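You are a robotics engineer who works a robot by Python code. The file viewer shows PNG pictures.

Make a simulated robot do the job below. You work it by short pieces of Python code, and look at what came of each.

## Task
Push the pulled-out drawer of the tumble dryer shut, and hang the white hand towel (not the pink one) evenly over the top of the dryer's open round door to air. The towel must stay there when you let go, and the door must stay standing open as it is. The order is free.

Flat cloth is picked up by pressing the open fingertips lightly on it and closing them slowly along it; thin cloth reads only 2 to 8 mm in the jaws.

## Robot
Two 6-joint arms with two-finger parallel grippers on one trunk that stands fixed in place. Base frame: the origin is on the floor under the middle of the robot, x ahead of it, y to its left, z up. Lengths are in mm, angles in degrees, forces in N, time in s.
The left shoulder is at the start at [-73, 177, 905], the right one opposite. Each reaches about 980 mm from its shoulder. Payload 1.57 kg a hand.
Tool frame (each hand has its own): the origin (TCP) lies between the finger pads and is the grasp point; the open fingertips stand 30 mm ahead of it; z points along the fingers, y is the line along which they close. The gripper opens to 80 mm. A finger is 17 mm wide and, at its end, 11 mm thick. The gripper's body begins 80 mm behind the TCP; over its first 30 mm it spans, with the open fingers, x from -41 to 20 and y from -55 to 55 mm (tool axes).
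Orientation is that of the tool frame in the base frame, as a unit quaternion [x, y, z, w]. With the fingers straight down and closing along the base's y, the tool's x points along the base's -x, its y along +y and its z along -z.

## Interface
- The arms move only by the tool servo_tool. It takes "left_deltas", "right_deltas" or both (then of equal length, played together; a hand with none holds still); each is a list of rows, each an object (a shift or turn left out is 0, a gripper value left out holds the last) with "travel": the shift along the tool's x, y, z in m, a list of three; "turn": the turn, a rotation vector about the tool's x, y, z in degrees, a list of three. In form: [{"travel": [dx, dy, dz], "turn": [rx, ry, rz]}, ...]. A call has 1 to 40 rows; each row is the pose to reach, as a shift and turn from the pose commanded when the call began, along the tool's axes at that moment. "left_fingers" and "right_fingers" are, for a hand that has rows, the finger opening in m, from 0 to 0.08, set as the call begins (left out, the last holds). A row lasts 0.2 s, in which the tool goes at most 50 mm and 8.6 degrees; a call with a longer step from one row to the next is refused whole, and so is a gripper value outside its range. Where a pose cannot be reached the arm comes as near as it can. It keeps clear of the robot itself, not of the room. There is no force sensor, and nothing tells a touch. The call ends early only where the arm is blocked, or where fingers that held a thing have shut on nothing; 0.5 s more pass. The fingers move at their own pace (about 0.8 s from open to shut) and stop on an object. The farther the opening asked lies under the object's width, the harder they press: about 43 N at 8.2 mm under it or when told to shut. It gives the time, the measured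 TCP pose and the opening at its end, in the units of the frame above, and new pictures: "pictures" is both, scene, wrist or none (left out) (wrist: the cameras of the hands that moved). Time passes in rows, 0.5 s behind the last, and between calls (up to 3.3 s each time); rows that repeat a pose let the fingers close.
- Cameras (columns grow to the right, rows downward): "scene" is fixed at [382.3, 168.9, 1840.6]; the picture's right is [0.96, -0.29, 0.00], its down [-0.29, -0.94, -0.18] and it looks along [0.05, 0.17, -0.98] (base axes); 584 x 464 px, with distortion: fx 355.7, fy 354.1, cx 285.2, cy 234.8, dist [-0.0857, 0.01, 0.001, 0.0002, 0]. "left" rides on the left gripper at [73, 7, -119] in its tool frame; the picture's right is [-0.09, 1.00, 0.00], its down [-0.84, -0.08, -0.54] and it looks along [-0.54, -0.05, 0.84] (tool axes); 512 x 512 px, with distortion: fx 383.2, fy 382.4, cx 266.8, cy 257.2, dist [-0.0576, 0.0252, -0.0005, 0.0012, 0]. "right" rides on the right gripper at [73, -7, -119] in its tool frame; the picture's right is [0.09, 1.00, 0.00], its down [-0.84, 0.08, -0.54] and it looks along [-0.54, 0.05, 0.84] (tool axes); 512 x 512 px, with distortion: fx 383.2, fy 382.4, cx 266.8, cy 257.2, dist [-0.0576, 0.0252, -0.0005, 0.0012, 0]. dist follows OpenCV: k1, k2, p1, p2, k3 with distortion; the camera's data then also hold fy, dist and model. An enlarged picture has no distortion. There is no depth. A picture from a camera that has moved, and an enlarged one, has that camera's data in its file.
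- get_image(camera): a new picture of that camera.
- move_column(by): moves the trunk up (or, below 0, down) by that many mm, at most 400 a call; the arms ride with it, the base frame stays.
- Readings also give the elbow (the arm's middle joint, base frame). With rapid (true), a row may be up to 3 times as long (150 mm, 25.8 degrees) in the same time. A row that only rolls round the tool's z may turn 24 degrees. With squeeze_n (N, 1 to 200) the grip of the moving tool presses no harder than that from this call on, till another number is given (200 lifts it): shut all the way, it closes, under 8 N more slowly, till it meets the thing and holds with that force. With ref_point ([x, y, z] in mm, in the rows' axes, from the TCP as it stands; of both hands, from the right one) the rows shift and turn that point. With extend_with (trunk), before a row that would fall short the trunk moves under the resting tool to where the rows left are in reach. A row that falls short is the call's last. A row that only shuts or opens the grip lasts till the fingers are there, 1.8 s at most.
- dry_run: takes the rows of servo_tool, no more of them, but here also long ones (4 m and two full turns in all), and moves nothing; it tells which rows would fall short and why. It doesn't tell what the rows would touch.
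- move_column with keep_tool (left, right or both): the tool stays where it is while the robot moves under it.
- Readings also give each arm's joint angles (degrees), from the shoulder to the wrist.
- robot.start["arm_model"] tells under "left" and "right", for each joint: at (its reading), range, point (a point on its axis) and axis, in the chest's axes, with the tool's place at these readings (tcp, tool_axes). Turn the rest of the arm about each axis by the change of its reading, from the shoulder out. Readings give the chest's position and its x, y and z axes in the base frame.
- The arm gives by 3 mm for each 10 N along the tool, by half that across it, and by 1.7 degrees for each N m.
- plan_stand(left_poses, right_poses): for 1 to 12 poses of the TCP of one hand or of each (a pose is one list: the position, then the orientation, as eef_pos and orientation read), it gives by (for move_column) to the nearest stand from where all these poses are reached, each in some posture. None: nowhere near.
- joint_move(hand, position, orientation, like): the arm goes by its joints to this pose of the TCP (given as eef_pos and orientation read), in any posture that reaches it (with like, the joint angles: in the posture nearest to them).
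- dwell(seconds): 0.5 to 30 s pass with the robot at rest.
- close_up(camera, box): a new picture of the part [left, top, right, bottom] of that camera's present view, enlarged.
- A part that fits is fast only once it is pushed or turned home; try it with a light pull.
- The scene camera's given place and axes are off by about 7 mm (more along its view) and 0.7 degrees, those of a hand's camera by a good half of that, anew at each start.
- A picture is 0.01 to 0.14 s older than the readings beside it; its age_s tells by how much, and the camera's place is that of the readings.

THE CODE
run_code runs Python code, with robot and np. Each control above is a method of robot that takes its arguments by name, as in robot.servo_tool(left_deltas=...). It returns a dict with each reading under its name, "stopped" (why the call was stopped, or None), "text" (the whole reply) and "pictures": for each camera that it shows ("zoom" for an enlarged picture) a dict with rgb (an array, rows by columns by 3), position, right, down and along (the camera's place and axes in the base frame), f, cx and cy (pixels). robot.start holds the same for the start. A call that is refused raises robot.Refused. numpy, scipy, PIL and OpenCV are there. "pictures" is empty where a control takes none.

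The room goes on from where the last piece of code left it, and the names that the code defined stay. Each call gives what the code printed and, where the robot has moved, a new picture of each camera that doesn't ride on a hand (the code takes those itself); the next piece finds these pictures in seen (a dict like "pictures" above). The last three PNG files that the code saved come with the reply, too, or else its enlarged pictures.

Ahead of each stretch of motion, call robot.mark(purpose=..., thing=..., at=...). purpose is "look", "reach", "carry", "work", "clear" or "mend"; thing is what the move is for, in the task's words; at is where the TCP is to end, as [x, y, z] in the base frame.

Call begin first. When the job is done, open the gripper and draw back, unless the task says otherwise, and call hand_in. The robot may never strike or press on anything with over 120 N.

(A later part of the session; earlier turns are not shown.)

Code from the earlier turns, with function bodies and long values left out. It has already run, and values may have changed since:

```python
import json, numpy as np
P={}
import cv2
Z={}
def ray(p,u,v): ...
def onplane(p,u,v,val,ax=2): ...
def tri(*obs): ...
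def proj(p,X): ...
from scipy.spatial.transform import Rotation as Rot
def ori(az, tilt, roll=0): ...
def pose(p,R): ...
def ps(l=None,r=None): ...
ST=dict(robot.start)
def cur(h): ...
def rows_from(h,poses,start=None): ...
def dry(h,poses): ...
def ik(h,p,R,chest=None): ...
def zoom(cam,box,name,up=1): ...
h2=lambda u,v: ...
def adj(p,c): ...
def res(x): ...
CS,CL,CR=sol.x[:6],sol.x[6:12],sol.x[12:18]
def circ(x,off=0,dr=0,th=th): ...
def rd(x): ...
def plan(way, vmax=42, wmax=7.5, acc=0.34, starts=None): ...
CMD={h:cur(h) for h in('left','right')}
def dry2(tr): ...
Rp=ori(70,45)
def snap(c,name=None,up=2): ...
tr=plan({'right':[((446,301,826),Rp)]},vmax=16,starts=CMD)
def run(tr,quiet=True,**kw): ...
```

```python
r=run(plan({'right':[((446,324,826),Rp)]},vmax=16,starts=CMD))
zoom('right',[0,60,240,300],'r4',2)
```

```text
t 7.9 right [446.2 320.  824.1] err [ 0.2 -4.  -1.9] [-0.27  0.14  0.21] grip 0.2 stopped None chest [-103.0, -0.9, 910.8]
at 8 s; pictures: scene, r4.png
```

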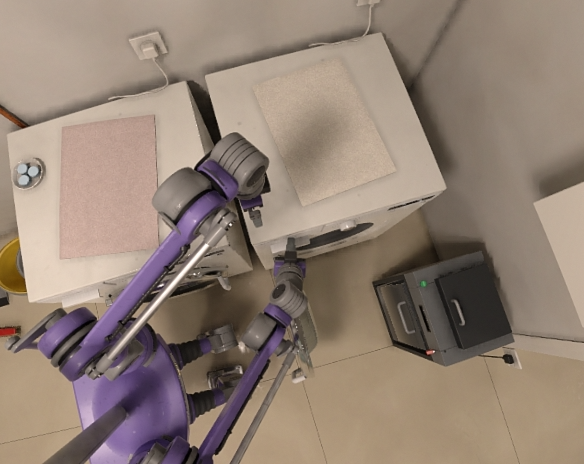

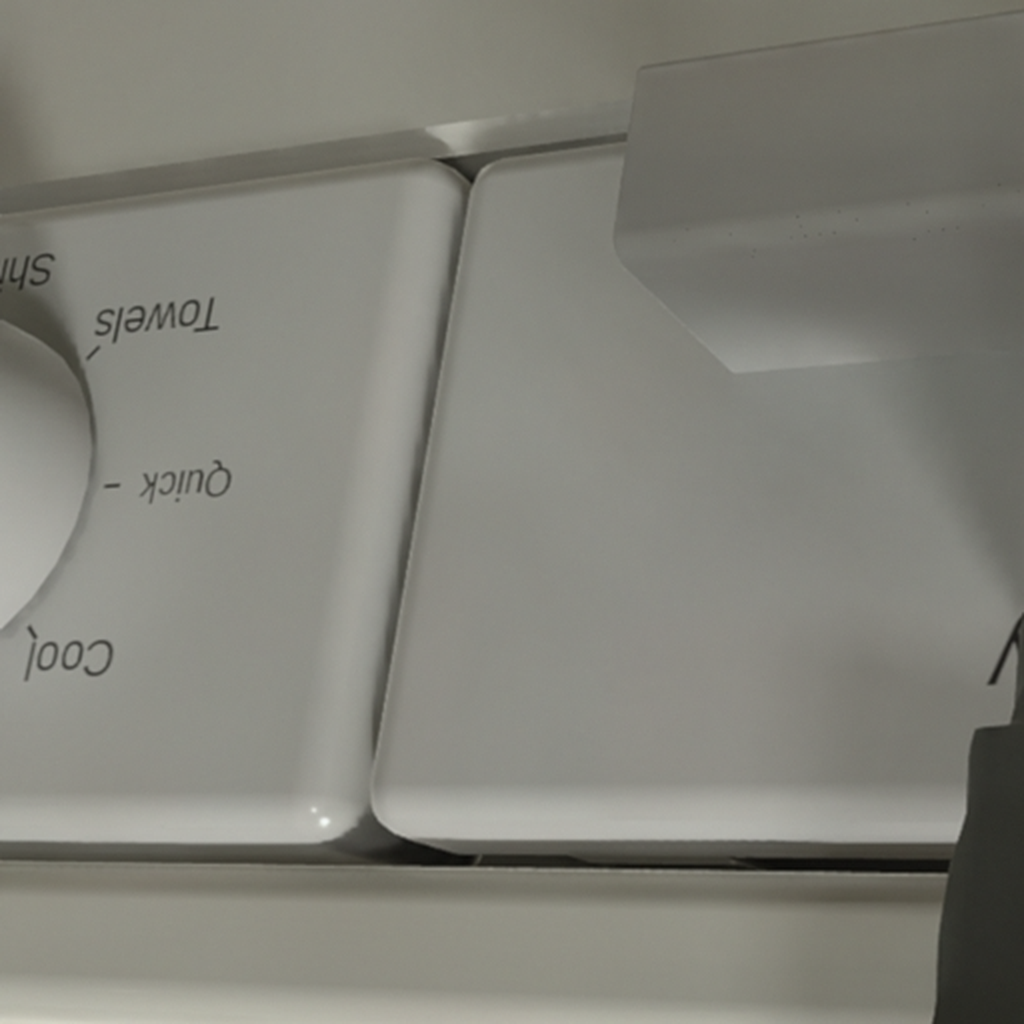

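```python
zoom('left',[110,40,350,280],'l4',2)
def shift(a,b,box):
    x0,y0,x1,y1=box
    A=cv2.cvtColor(a['rgb'],cv2.COLOR_RGB2GRAY).astype(np.float32);B=cv2.cvtColor(b['rgb'],cv2.COLOR_RGB2GRAY).astype(np.float32)
    T=cv2.resize(A[y0:y1,x0:x1],None,fx=5,fy=5);I=cv2.resize(B[y0-12:y1+12,x0-12:x1+12],None,fx=5,fy=5)
    return np.array(cv2.minMaxLoc(cv2.matchTemplate(I,T,cv2.TM_CCOEFF_NORMED))[3])/5-12
print('handle',shift(Z['l3'],Z['l4'],(188,146,216,185)),'top corner',shift(Z['l3'],Z['l4'],(375,400,410,430)),'mm/px',470/Z['l4']['f'])
# rigid-sheet drag model
from scipy.optimize import minimize
def drag(path,g=(32,52)):
    U=np.array([(u,v) for u in np.linspace(10,290,15) for v in np.linspace(10,410,21)])-g
    a=np.radians(4.8);p=np.array(path[0],float)
    for q in path[1:]:
        n=20;d=(np.array(q)-p)/n
        for i in range(n):
            Rm=np.array([[np.cos(a),-np.sin(a)],[np.sin(a),np.cos(a)]]);X=U@Rm.T
            w=minimize(lambda w:np.linalg.norm(d+w[0]*np.c_[-X[:,1],X[:,0]],axis=1).sum(),[0.]).x[0];a+=w;p=p+d
        Rm=np.array([[np.cos(a),-np.sin(a)],[np.sin(a),np.cos(a)]])
        print(q,round(np.degrees(a)),[(p+Rm@(np.array(c)-g)).round().tolist() for c in[(300,0),(262,45),(300,420),(0,420)]])
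for q in [(340,520),(320,560),(300,590),(340,580)]: drag([(536,466),q])
```

```text
handle [0.2 0. ] top corner [0.2 0. ] mm/px 0.5891939325560988
(340, 520) -29 [[550.0, 345.0], [538.0, 403.0], [752.0, 713.0], [490.0, 858.0]]
(320, 560) -35 [[509.0, 363.0], [504.0, 422.0], [751.0, 707.0], [506.0, 879.0]]
(300, 590) -40 [[470.0, 376.0], [470.0, 435.0], [743.0, 696.0], [515.0, 891.0]]
(340, 580) -35 [[530.0, 384.0], [525.0, 443.0], [770.0, 729.0], [524.0, 901.0]]
at 8 s; pictures: l4.png
```

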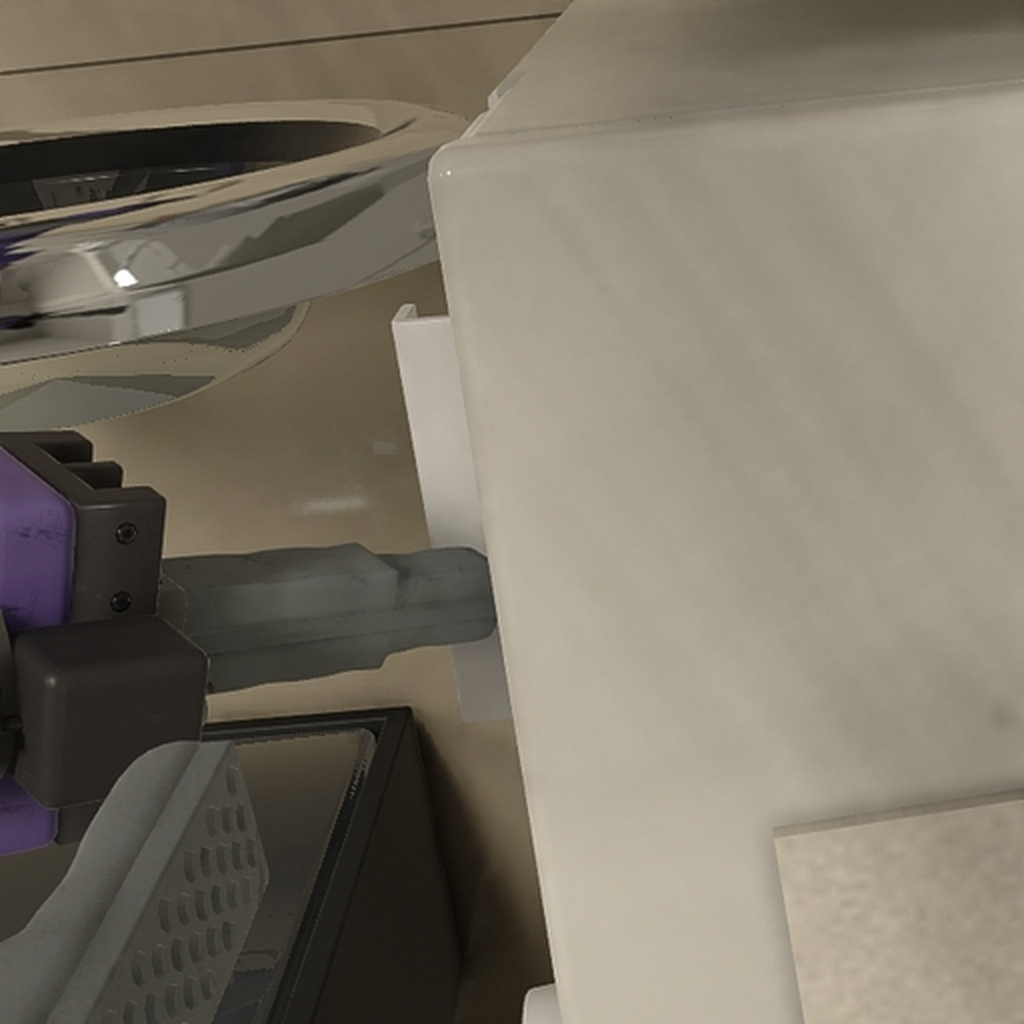

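```python
robot.mark(purpose='clear',thing='drawer of the tumble dryer',at=[446,262,915])
tr=plan({'right':[((446,285,850),ori(66,44)),((446,262,915),ori(50,38))]},starts=CMD)
r=run(tr,right_fingers=0.072)
RL=ori(4.8,0)
tr=plan({'left':[((505,455,985),ori(4,0)),((535,467,902),RL)]},starts=CMD)
print(dry2(tr))
robot.mark(purpose='reach',thing='white hand towel',at=[535,467,902])
r=run(tr,left_fingers=0.072)
snap('left','l5');snap('right','r5')
```

```text
t 9.5 right [447.2 260.2 915.3] err [ 1.2 -1.8  0.3] [ 0.04 -0.09 -0.19] grip 71.6 stopped None chest [-102.3, 0.3, 910.3]
every row is in reach
t 11.8 left [535.5 467.6 902.2] err [0.5 0.6 0.2] [-0.    0.11 -0.1 ] grip 71.8 stopped None chest [-102.3, 0.3, 910.3]
at 12 s; pictures: scene, l5.png, r5.png
```

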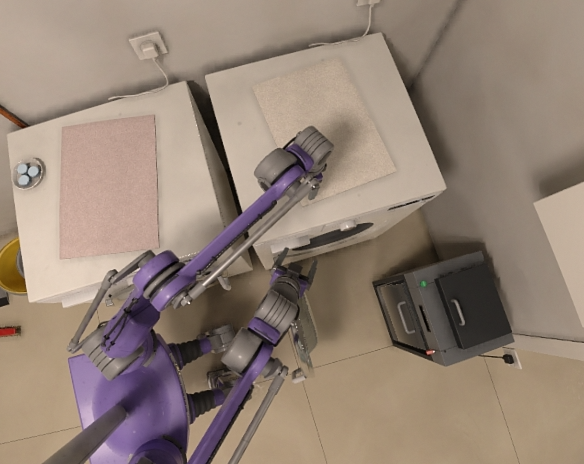

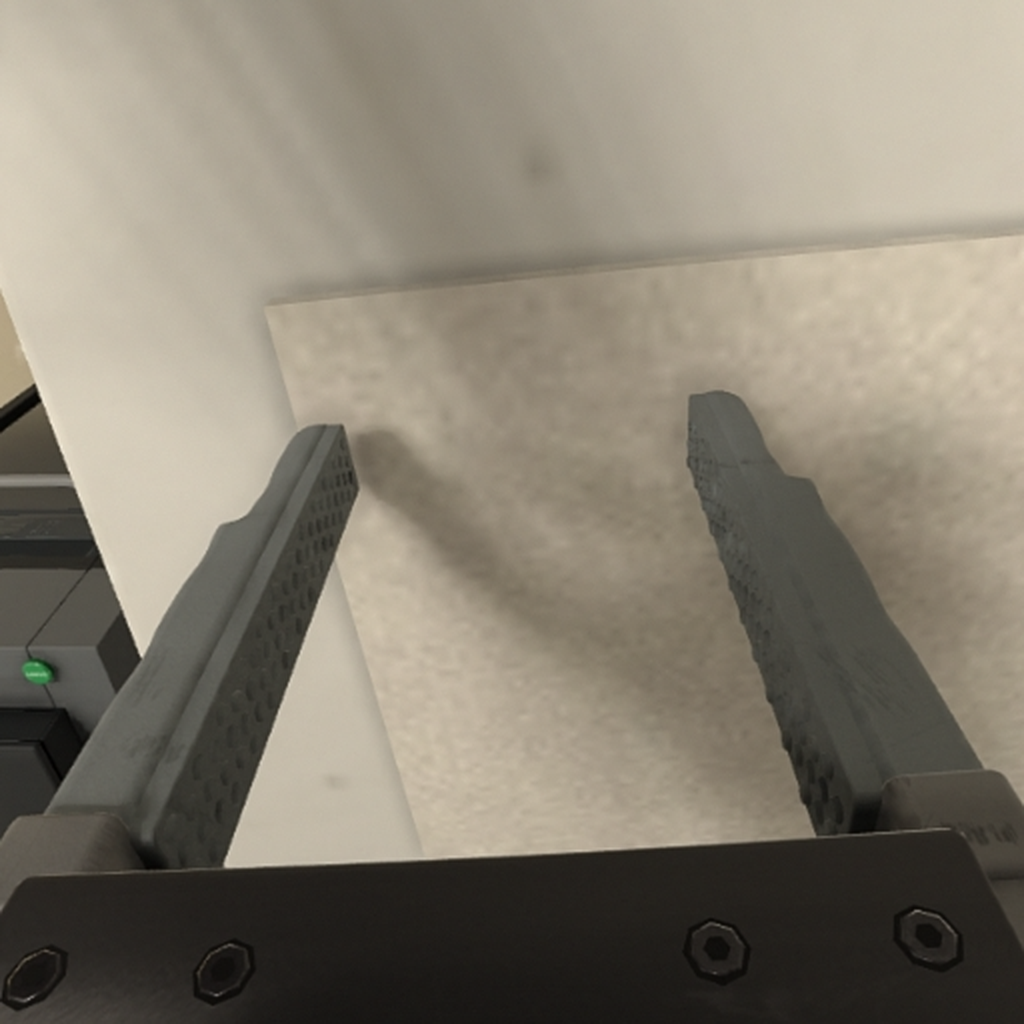

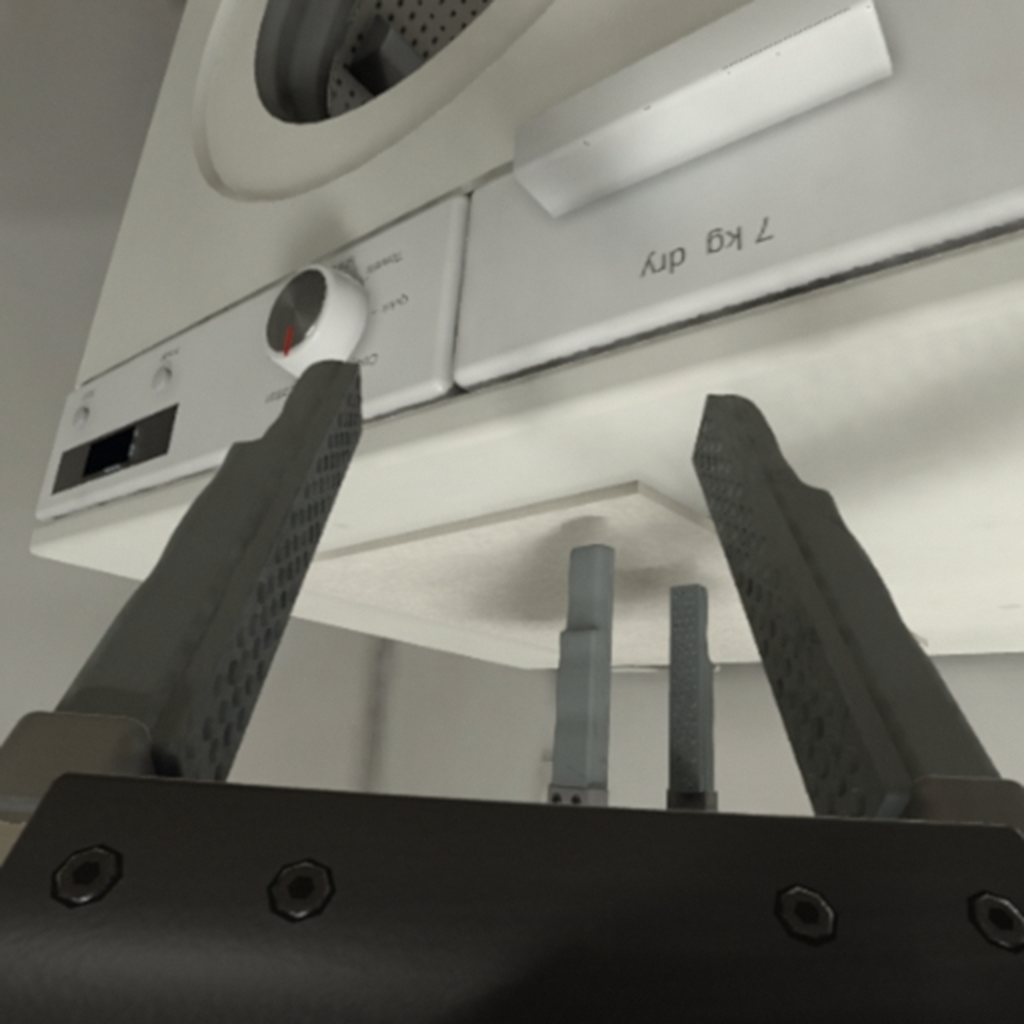

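```python
l5,r5=P['l5'],P['r5']
print('D LL',tri((adj(Z['l_a'],CL),*h2(751,165)),(adj(l5,CL),*h2(266,306))), tri((Z['l_a'],*h2(751,165)),(l5,*h2(266,306))))
print('D LR',tri((adj(l5,CL),*h2(266,306)),(r5,*h2(638,492))))
print('finger corner (-x,-y)',tri((adj(l5,CL),*h2(305,427)),(r5,*h2(603,545))), 'expected',cur('left')[0]+cur('left')[1]@[7,-43,30])
print('finger corner 2',tri((adj(l5,CL),*h2(690,395)),(r5,*h2(697,585))), 'expected',cur('left')[0]+cur('left')[1]@[7,36,30])
```

```text
D LL (array([509.2, 410.3, 851.1]), [0.8, 0.8]) (array([512.3, 407.8, 852.7]), [0.5, 0.5])
D LR (array([509.2, 410.1, 851.2]), [0.7, 0.7])
finger corner (-x,-y) (array([531.2, 419.9, 868.3]), [0.9, 0.9]) expected [531.98718744 424.16854323 872.21052334]
finger corner 2 (array([526.3, 504.4, 866. ]), [0.2, 0.2]) expected [525.51361332 502.90286101 872.21700339]
at 12 s; pictures: none, as the robot has not moved
```

```python
robot.mark(purpose='reach',thing='white hand towel',at=[535,467,879])
r=run(plan({'left':[((535,467,880),RL)]},vmax=12,starts=CMD))
zoom('right',[250,200,400,350],'r6',2)
```

```text
t 13.1 left [534.9 467.9 884.3] err [-0.1  0.9  4.3] [ 0.11  0.   -0.1 ] grip 71.8 stopped None chest [-102.6, 0.0, 910.3]
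at 13 s; pictures: scene, r6.png
```

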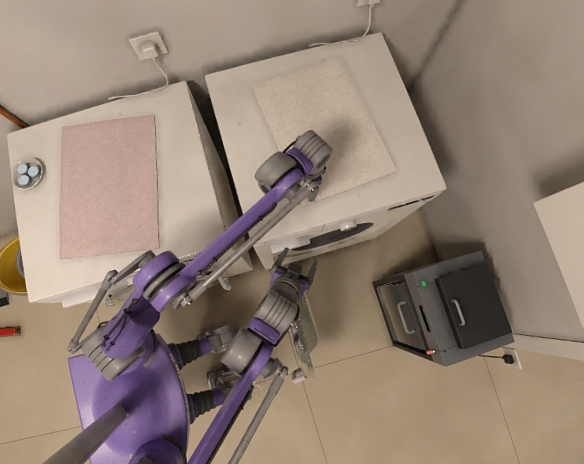

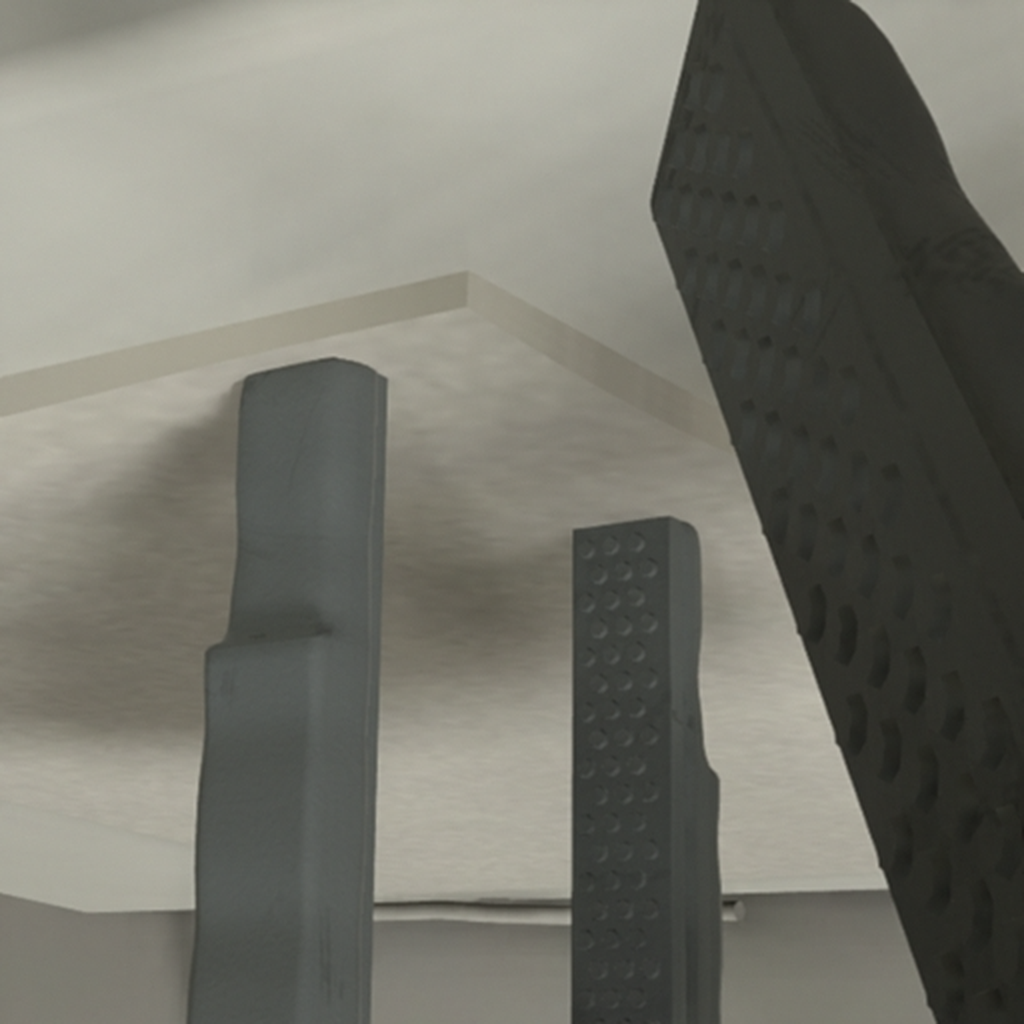

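```python
robot.mark(purpose='reach',thing='white hand towel',at=[535,467,882])
r=run({'left':[((535,467,z),RL) for z in (881,881.5,881.6,881.7,881.8,881.9,882,882.1)]},left_fingers=0.0,squeeze_n=7)
zoom('right',[250,200,400,350],'r7',2);snap('left','l7')
```

```text
t 15.1 left [534.6 468.2 884.8] err [-0.4  1.2  2.7] [-0.11 -0.12  0.01] grip 46.4 stopped None chest [-102.6, 0.1, 910.3]
at 15 s; pictures: scene, r7.png, l7.png
```

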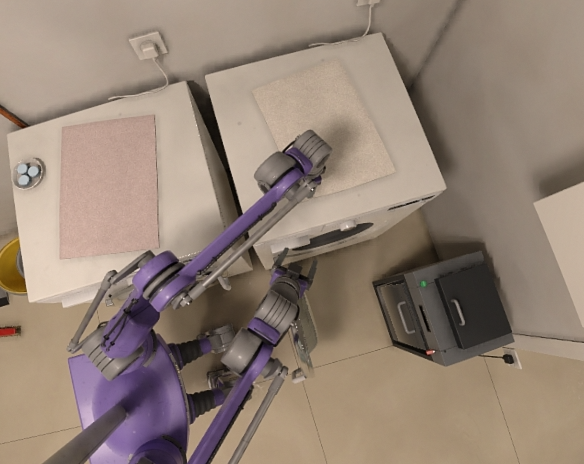

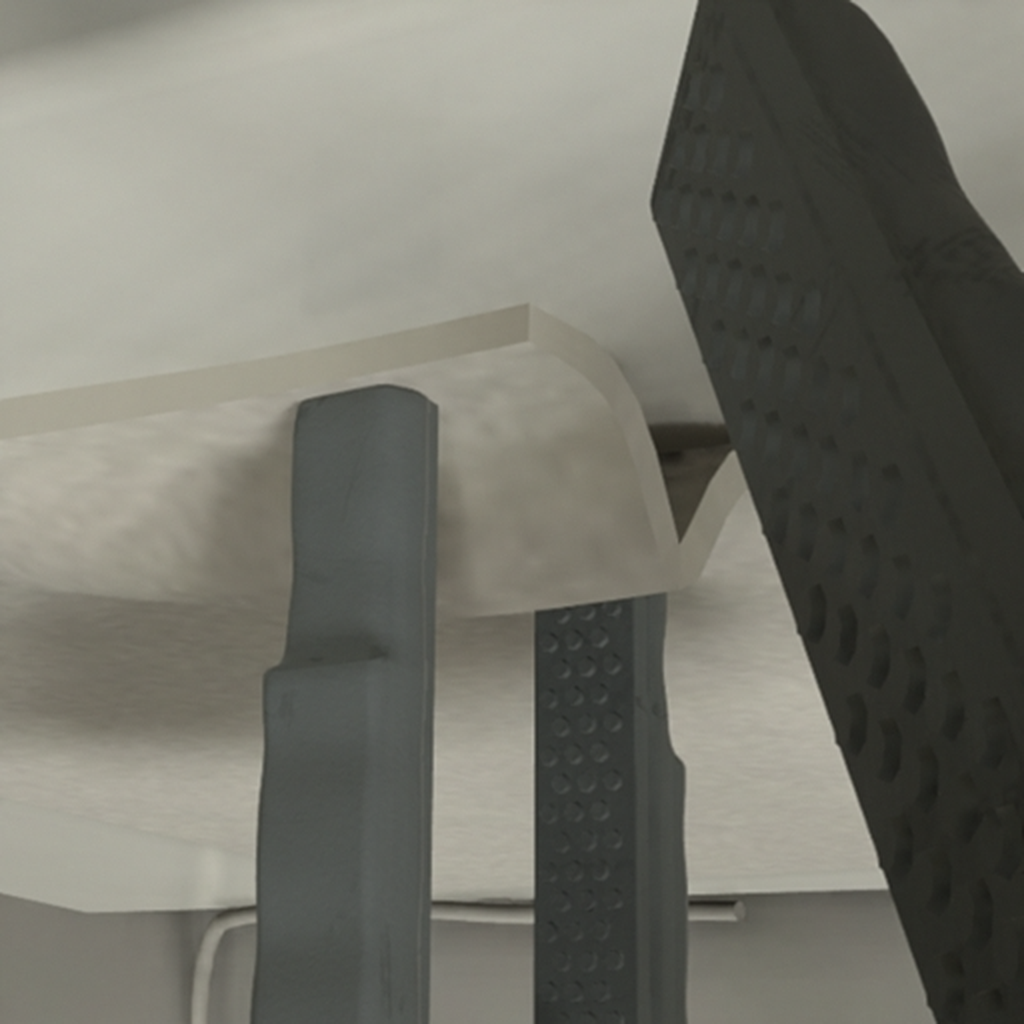

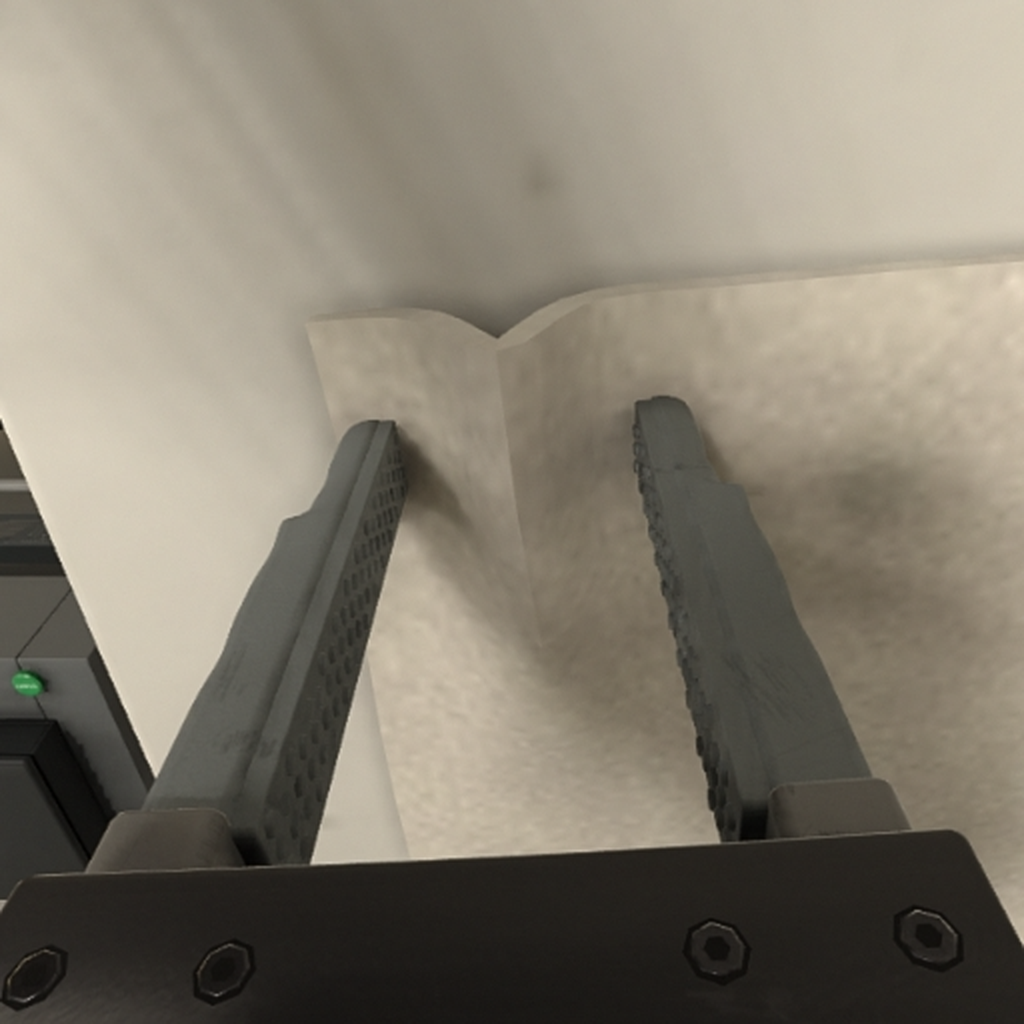

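```python
r=run({'left':[((535,467,z),RL) for z in (882.4,882.7,883,883.3,883.6)]},left_fingers=0.0,squeeze_n=25)
zoom('right',[150,170,400,420],'r8',2);snap('left','l8');zoom('scene',[220,30,440,240],'s8',2)
```

```text
t 16.6 left [534.3 467.4 884.7] err [-0.7  0.4  1.1] [ 0.23 -0.1   0.13] grip 7.2 stopped None chest [-102.4, 0.2, 910.3]
at 17 s; pictures: scene, r8.png, l8.png, s8.png
```

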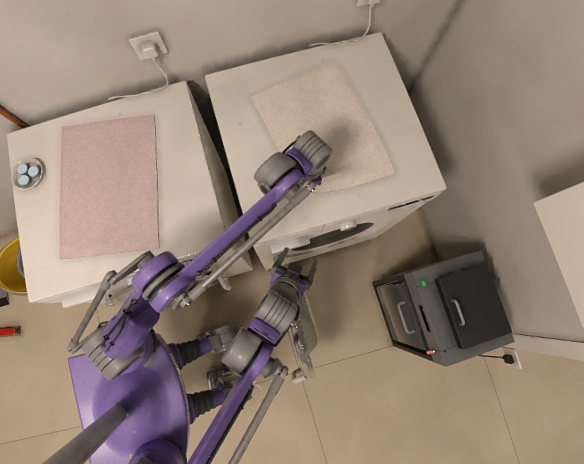

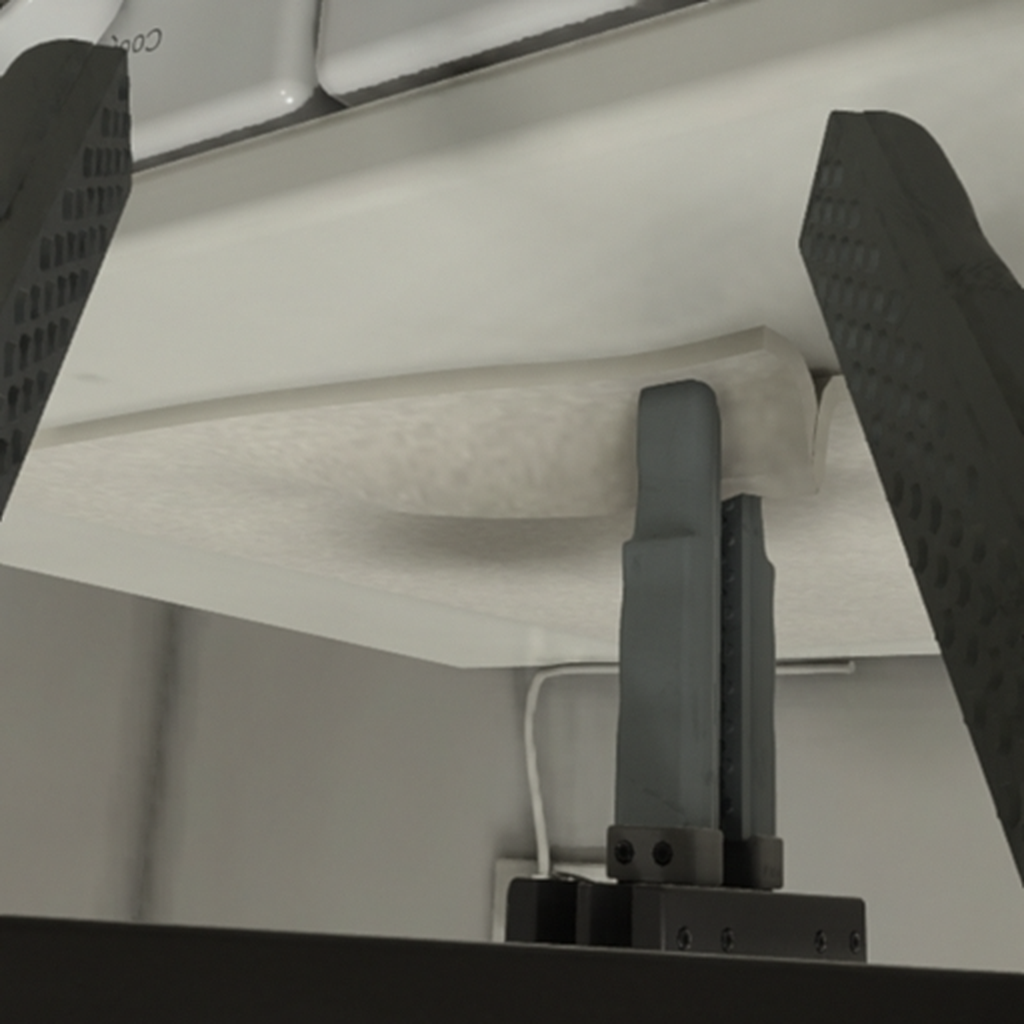

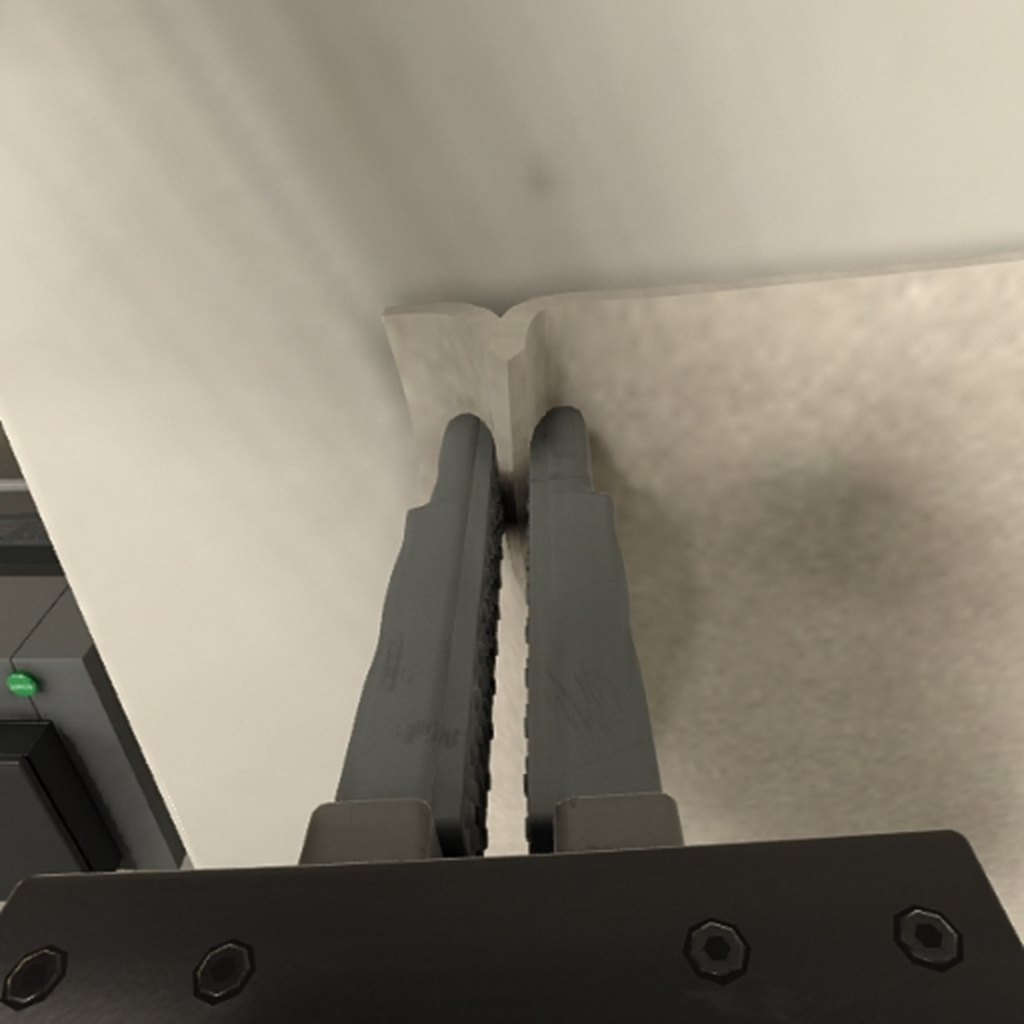

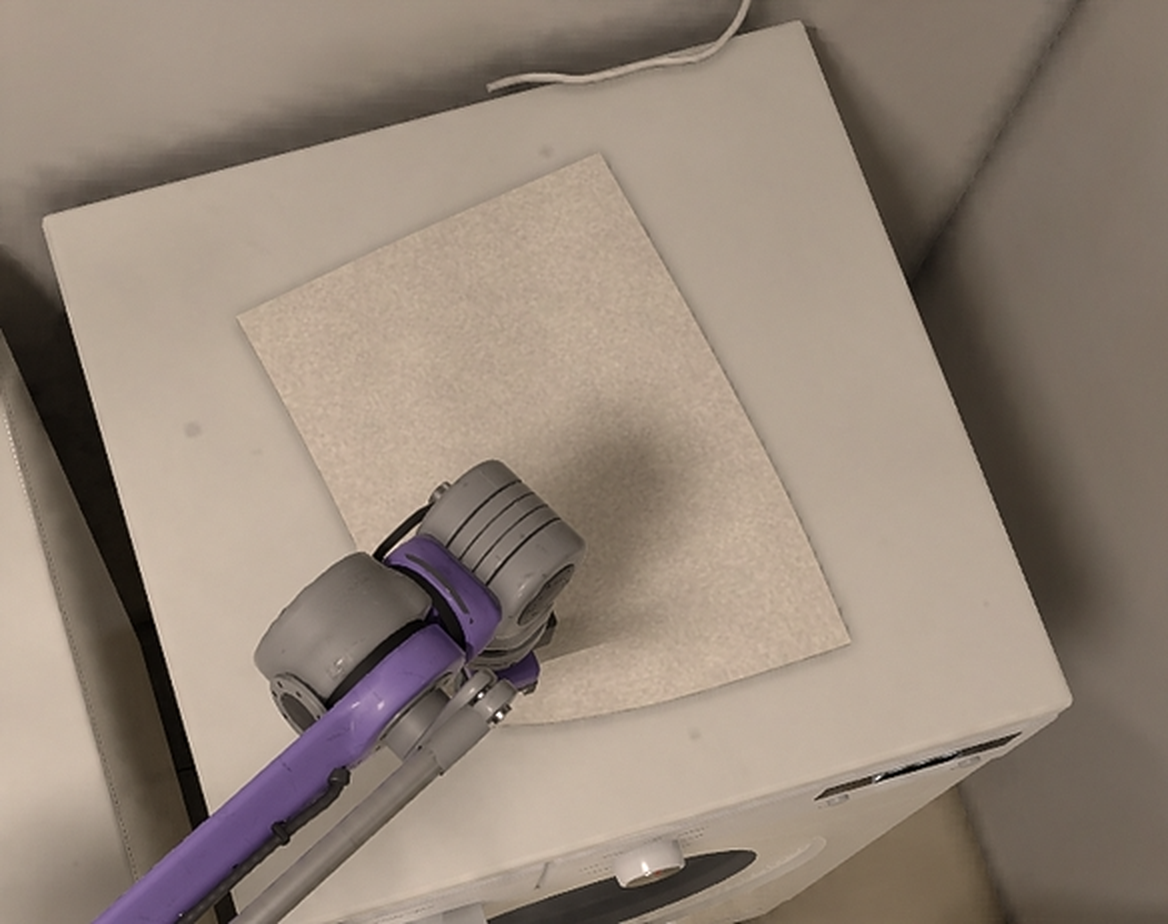

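```python
tr=plan({'left':[((510,470,893),ori(3,0)),((345,495,895),ori(-12,0))]},vmax=26,starts=CMD)
print(dry2(tr))
robot.mark(purpose='carry',thing='white hand towel',at=[345,495,895])
r=run(tr)
snap('right','r9');snap('left','l9');zoom('scene',[190,30,430,260],'s9',2)
```

```text
every row is in reach
t 19.2 left [346.1 495.8 893.3] err [ 1.1  0.8 -1.7] [ 0.    0.   -0.05] grip 4.7 stopped None chest [-102.3, 0.3, 910.3]
at 19 s; pictures: scene, r9.png, l9.png, s9.png
```

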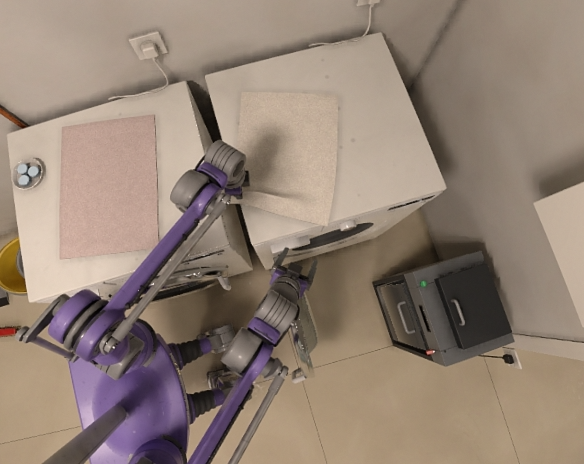

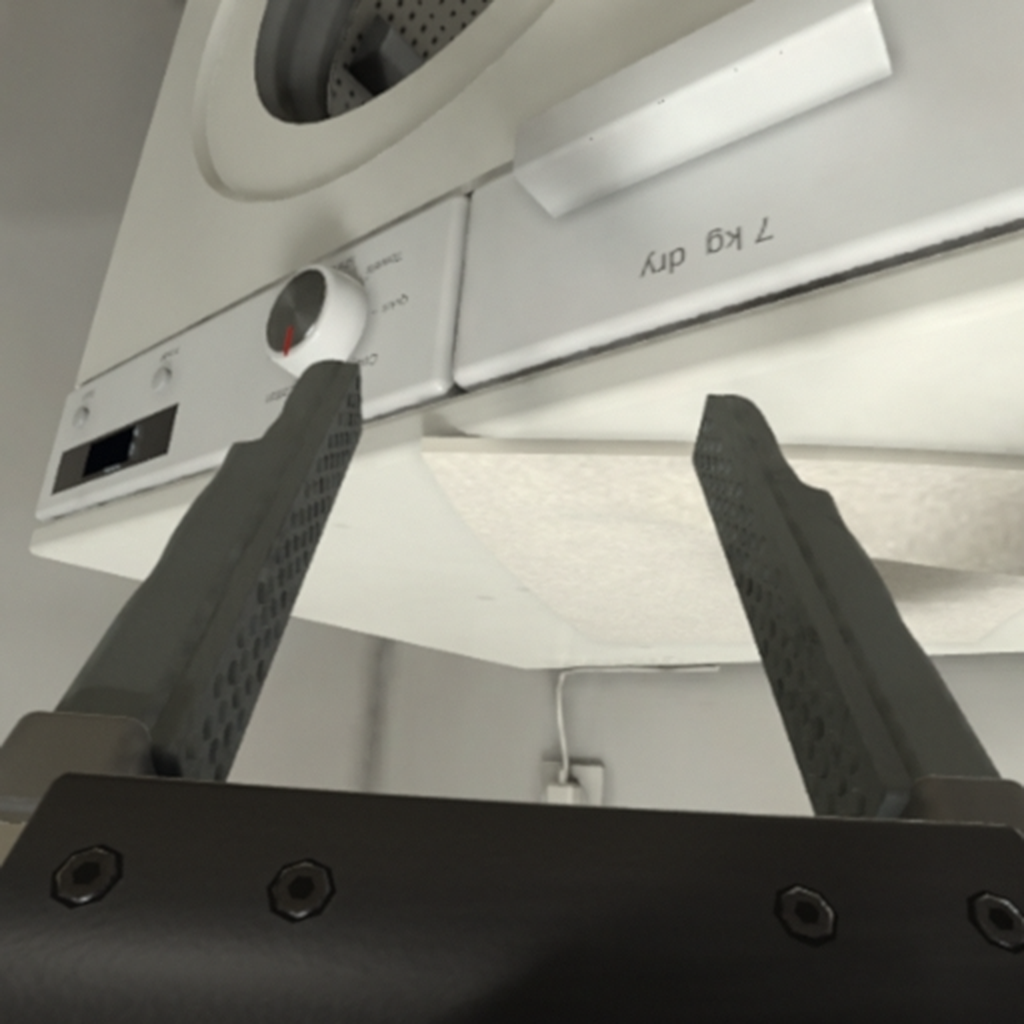

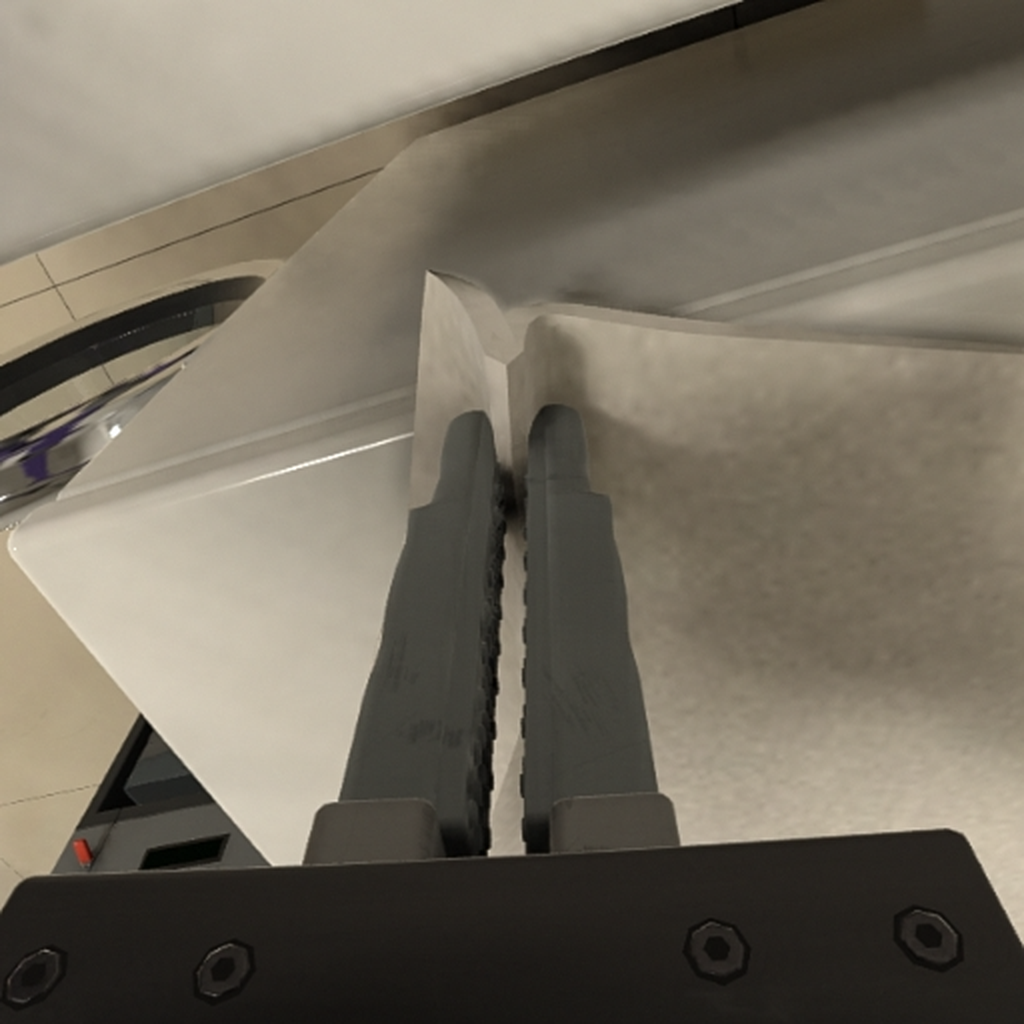

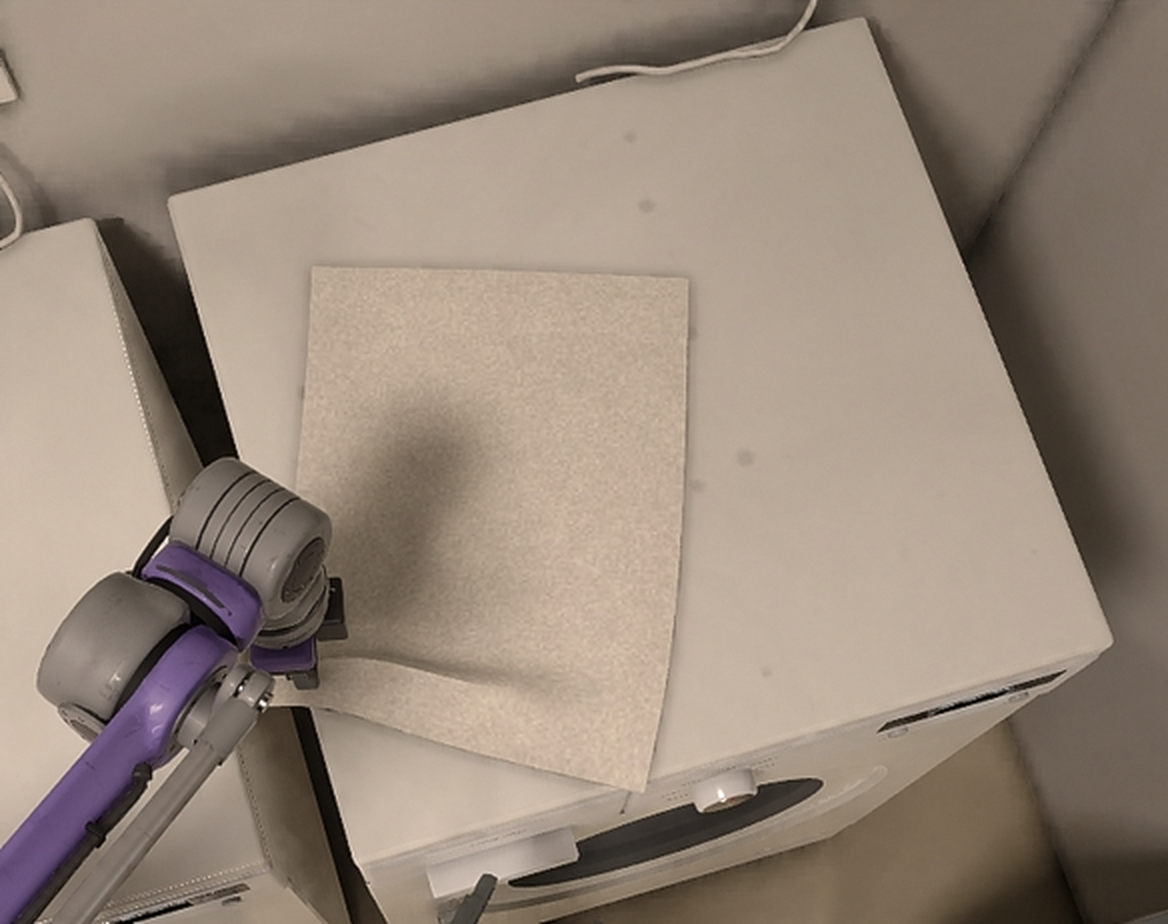

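```python
s9=adj(Z['s9'],CS)
pt=lambda u,v,z=853: onplane(s9,*h2(u,v),z)
C=pt(643,792);E1=pt(520,762);E2=pt(664,692)
print(C,E1,E2,'A',pt(312,266),'B',pt(689,279))
print('C by right cam',onplane(P['r9'],*h2(421,449),852),tri((P['r9'],*h2(421,449)),(s9,*h2(643,792))))
eu=(E1-C)/np.linalg.norm(E1-C);ev=(E2-C)/np.linalg.norm(E2-C)
print(np.degrees(np.arctan2(eu[1],eu[0])),np.degrees(np.arctan2(ev[1],ev[0])))
print('ridge',tri((adj(P['l7'],CL),*h2(498,351)),(Z['r7'],*h2(678,591))),'corner',tri((adj(P['l7'],CL),*h2(306,325)),(Z['r7'],*h2(529,339))))
G=C+54*eu+48*ev;print('G',G,'fingers',G-40*eu,G+40*eu)
for t in (28,30,33,36,40):
    RR=ori(60,t);tcp=np.r_[G[:2],854.5]-RR@[7.5,0,30]
    print(t,tcp.round(1),ik('right',tcp,RR),dry2({'right':[(tcp+[0,0,25],RR),(tcp,RR)]}))
```

```text
[556.2110997 338.0380585 853.       ] [476.24848478 385.87932857 853.        ] [594.84416078 406.01377146 853.        ] A [437.10742089 819.44926285 853.        ] B [719.72715452 722.18944538 853.        ]
C by right cam [556.07642212 333.82068643 852.        ] (array([557.7, 337.4, 850.5]), [1.5, 1.5])
149.1081081563816 60.388861239951524
ridge (array([506.6, 463.5, 872.9]), [0.7, 0.7]) corner (array([508.2, 423.2, 850.8]), [1.2, 1.2])
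G [533.58899381 407.49387528 853.        ] fingers [567.91449663 386.95708253 853.        ] [499.26349099 428.03066803 853.        ]
28 [529.9 401.  884.5] {'short': 4} right hand would fall short: row 1, 2 (row 1: the arm is stretched; short by 11.0 mm and 1.0 degrees; the last pose is in reach with the trunk moved by 50.0 mm; with extend_with the robot looks for a place from which the rows are in reach)
30 [529.3 400.1 884.2] {'j': [-43.6, 59.6, 72.5, 2.4, 53.6, -19.8], 'd': 656, 'elbow': [170.0, 28.0, 1035.0], 'w0': [403.0, 236.0, 1088.0], 'wrist': [474.0, 305.0, 1075.0]} right hand would fall short: row 1 (row 1: the arm is stretched; short by 4.0 mm and 0.0 degrees; another posture of the arm reaches the last pose; with extend_with the robot looks for a place from which the rows are in reach)
33 [528.6 398.8 883.7] {'j': [-43.2, 53.8, 79.3, 4.0, 50.8, -21.0], 'd': 644, 'elbow': [163.0, 13.0, 1066.0], 'w0': [397.0, 227.0, 1082.0], 'wrist': [469.0, 295.0, 1068.0]} every row is in reach
36 [527.8 397.5 883.2] {'j': [-42.9, 50.3, 83.9, 5.7, 48.1, -22.4], 'd': 632, 'elbow': [158.0, 3.0, 1084.0], 'w0': [391.0, 217.0, 1075.0], 'wrist': [463.0, 285.0, 1061.0]} every row is in reach
40 [526.8 395.8 882.3] {'j': [-42.4, 46.8, 88.8, 8.4, 44.5, -24.6], 'd': 616, 'elbow': [152.0, -8.0, 1101.0], 'w0': [384.0, 206.0, 1065.0], 'wrist': [456.0, 273.0, 1051.0]} every row is in reach
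at 19 s; pictures: scene
```

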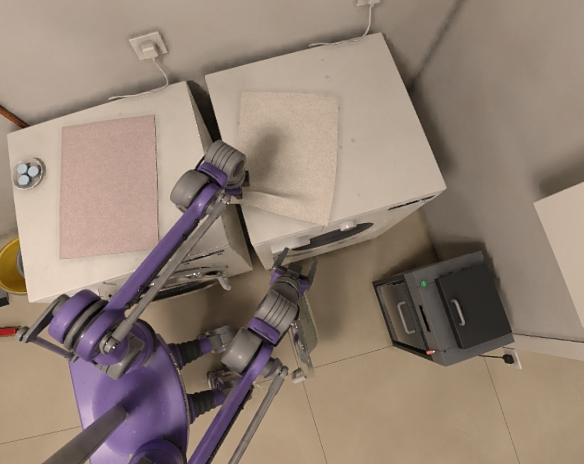

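```python
G=C+50*eu+38*ev
RR=ori(60,34);TR=np.r_[G[:2],854.5]-RR@[7.5,0,30];print(G,TR)
tr=plan({'right':[(TR+[-16,-28,34],ori(59,35)),(TR+[0,0,12],RR)]},vmax=34,starts=CMD)
print(dry2(tr))
robot.mark(purpose='reach',thing='white hand towel',at=(TR+[0,0,12]).round().tolist())
r=run(tr,right_fingers=0.068)
snap('right','r10');zoom('scene',[250,150,370,250],'s10',2)
```

```text
[532.08043515 396.74620714 853.        ] [526.8014325  387.60270633 883.56507395]
every row is in reach
t 21.1 right [527.8 385.7 895.2] err [ 1.  -1.9 -0.4] [ 0.17 -0.17  0.14] grip 67.5 stopped None chest [-102.3, 0.3, 910.3]
at 21 s; pictures: scene, r10.png, s10.png
```

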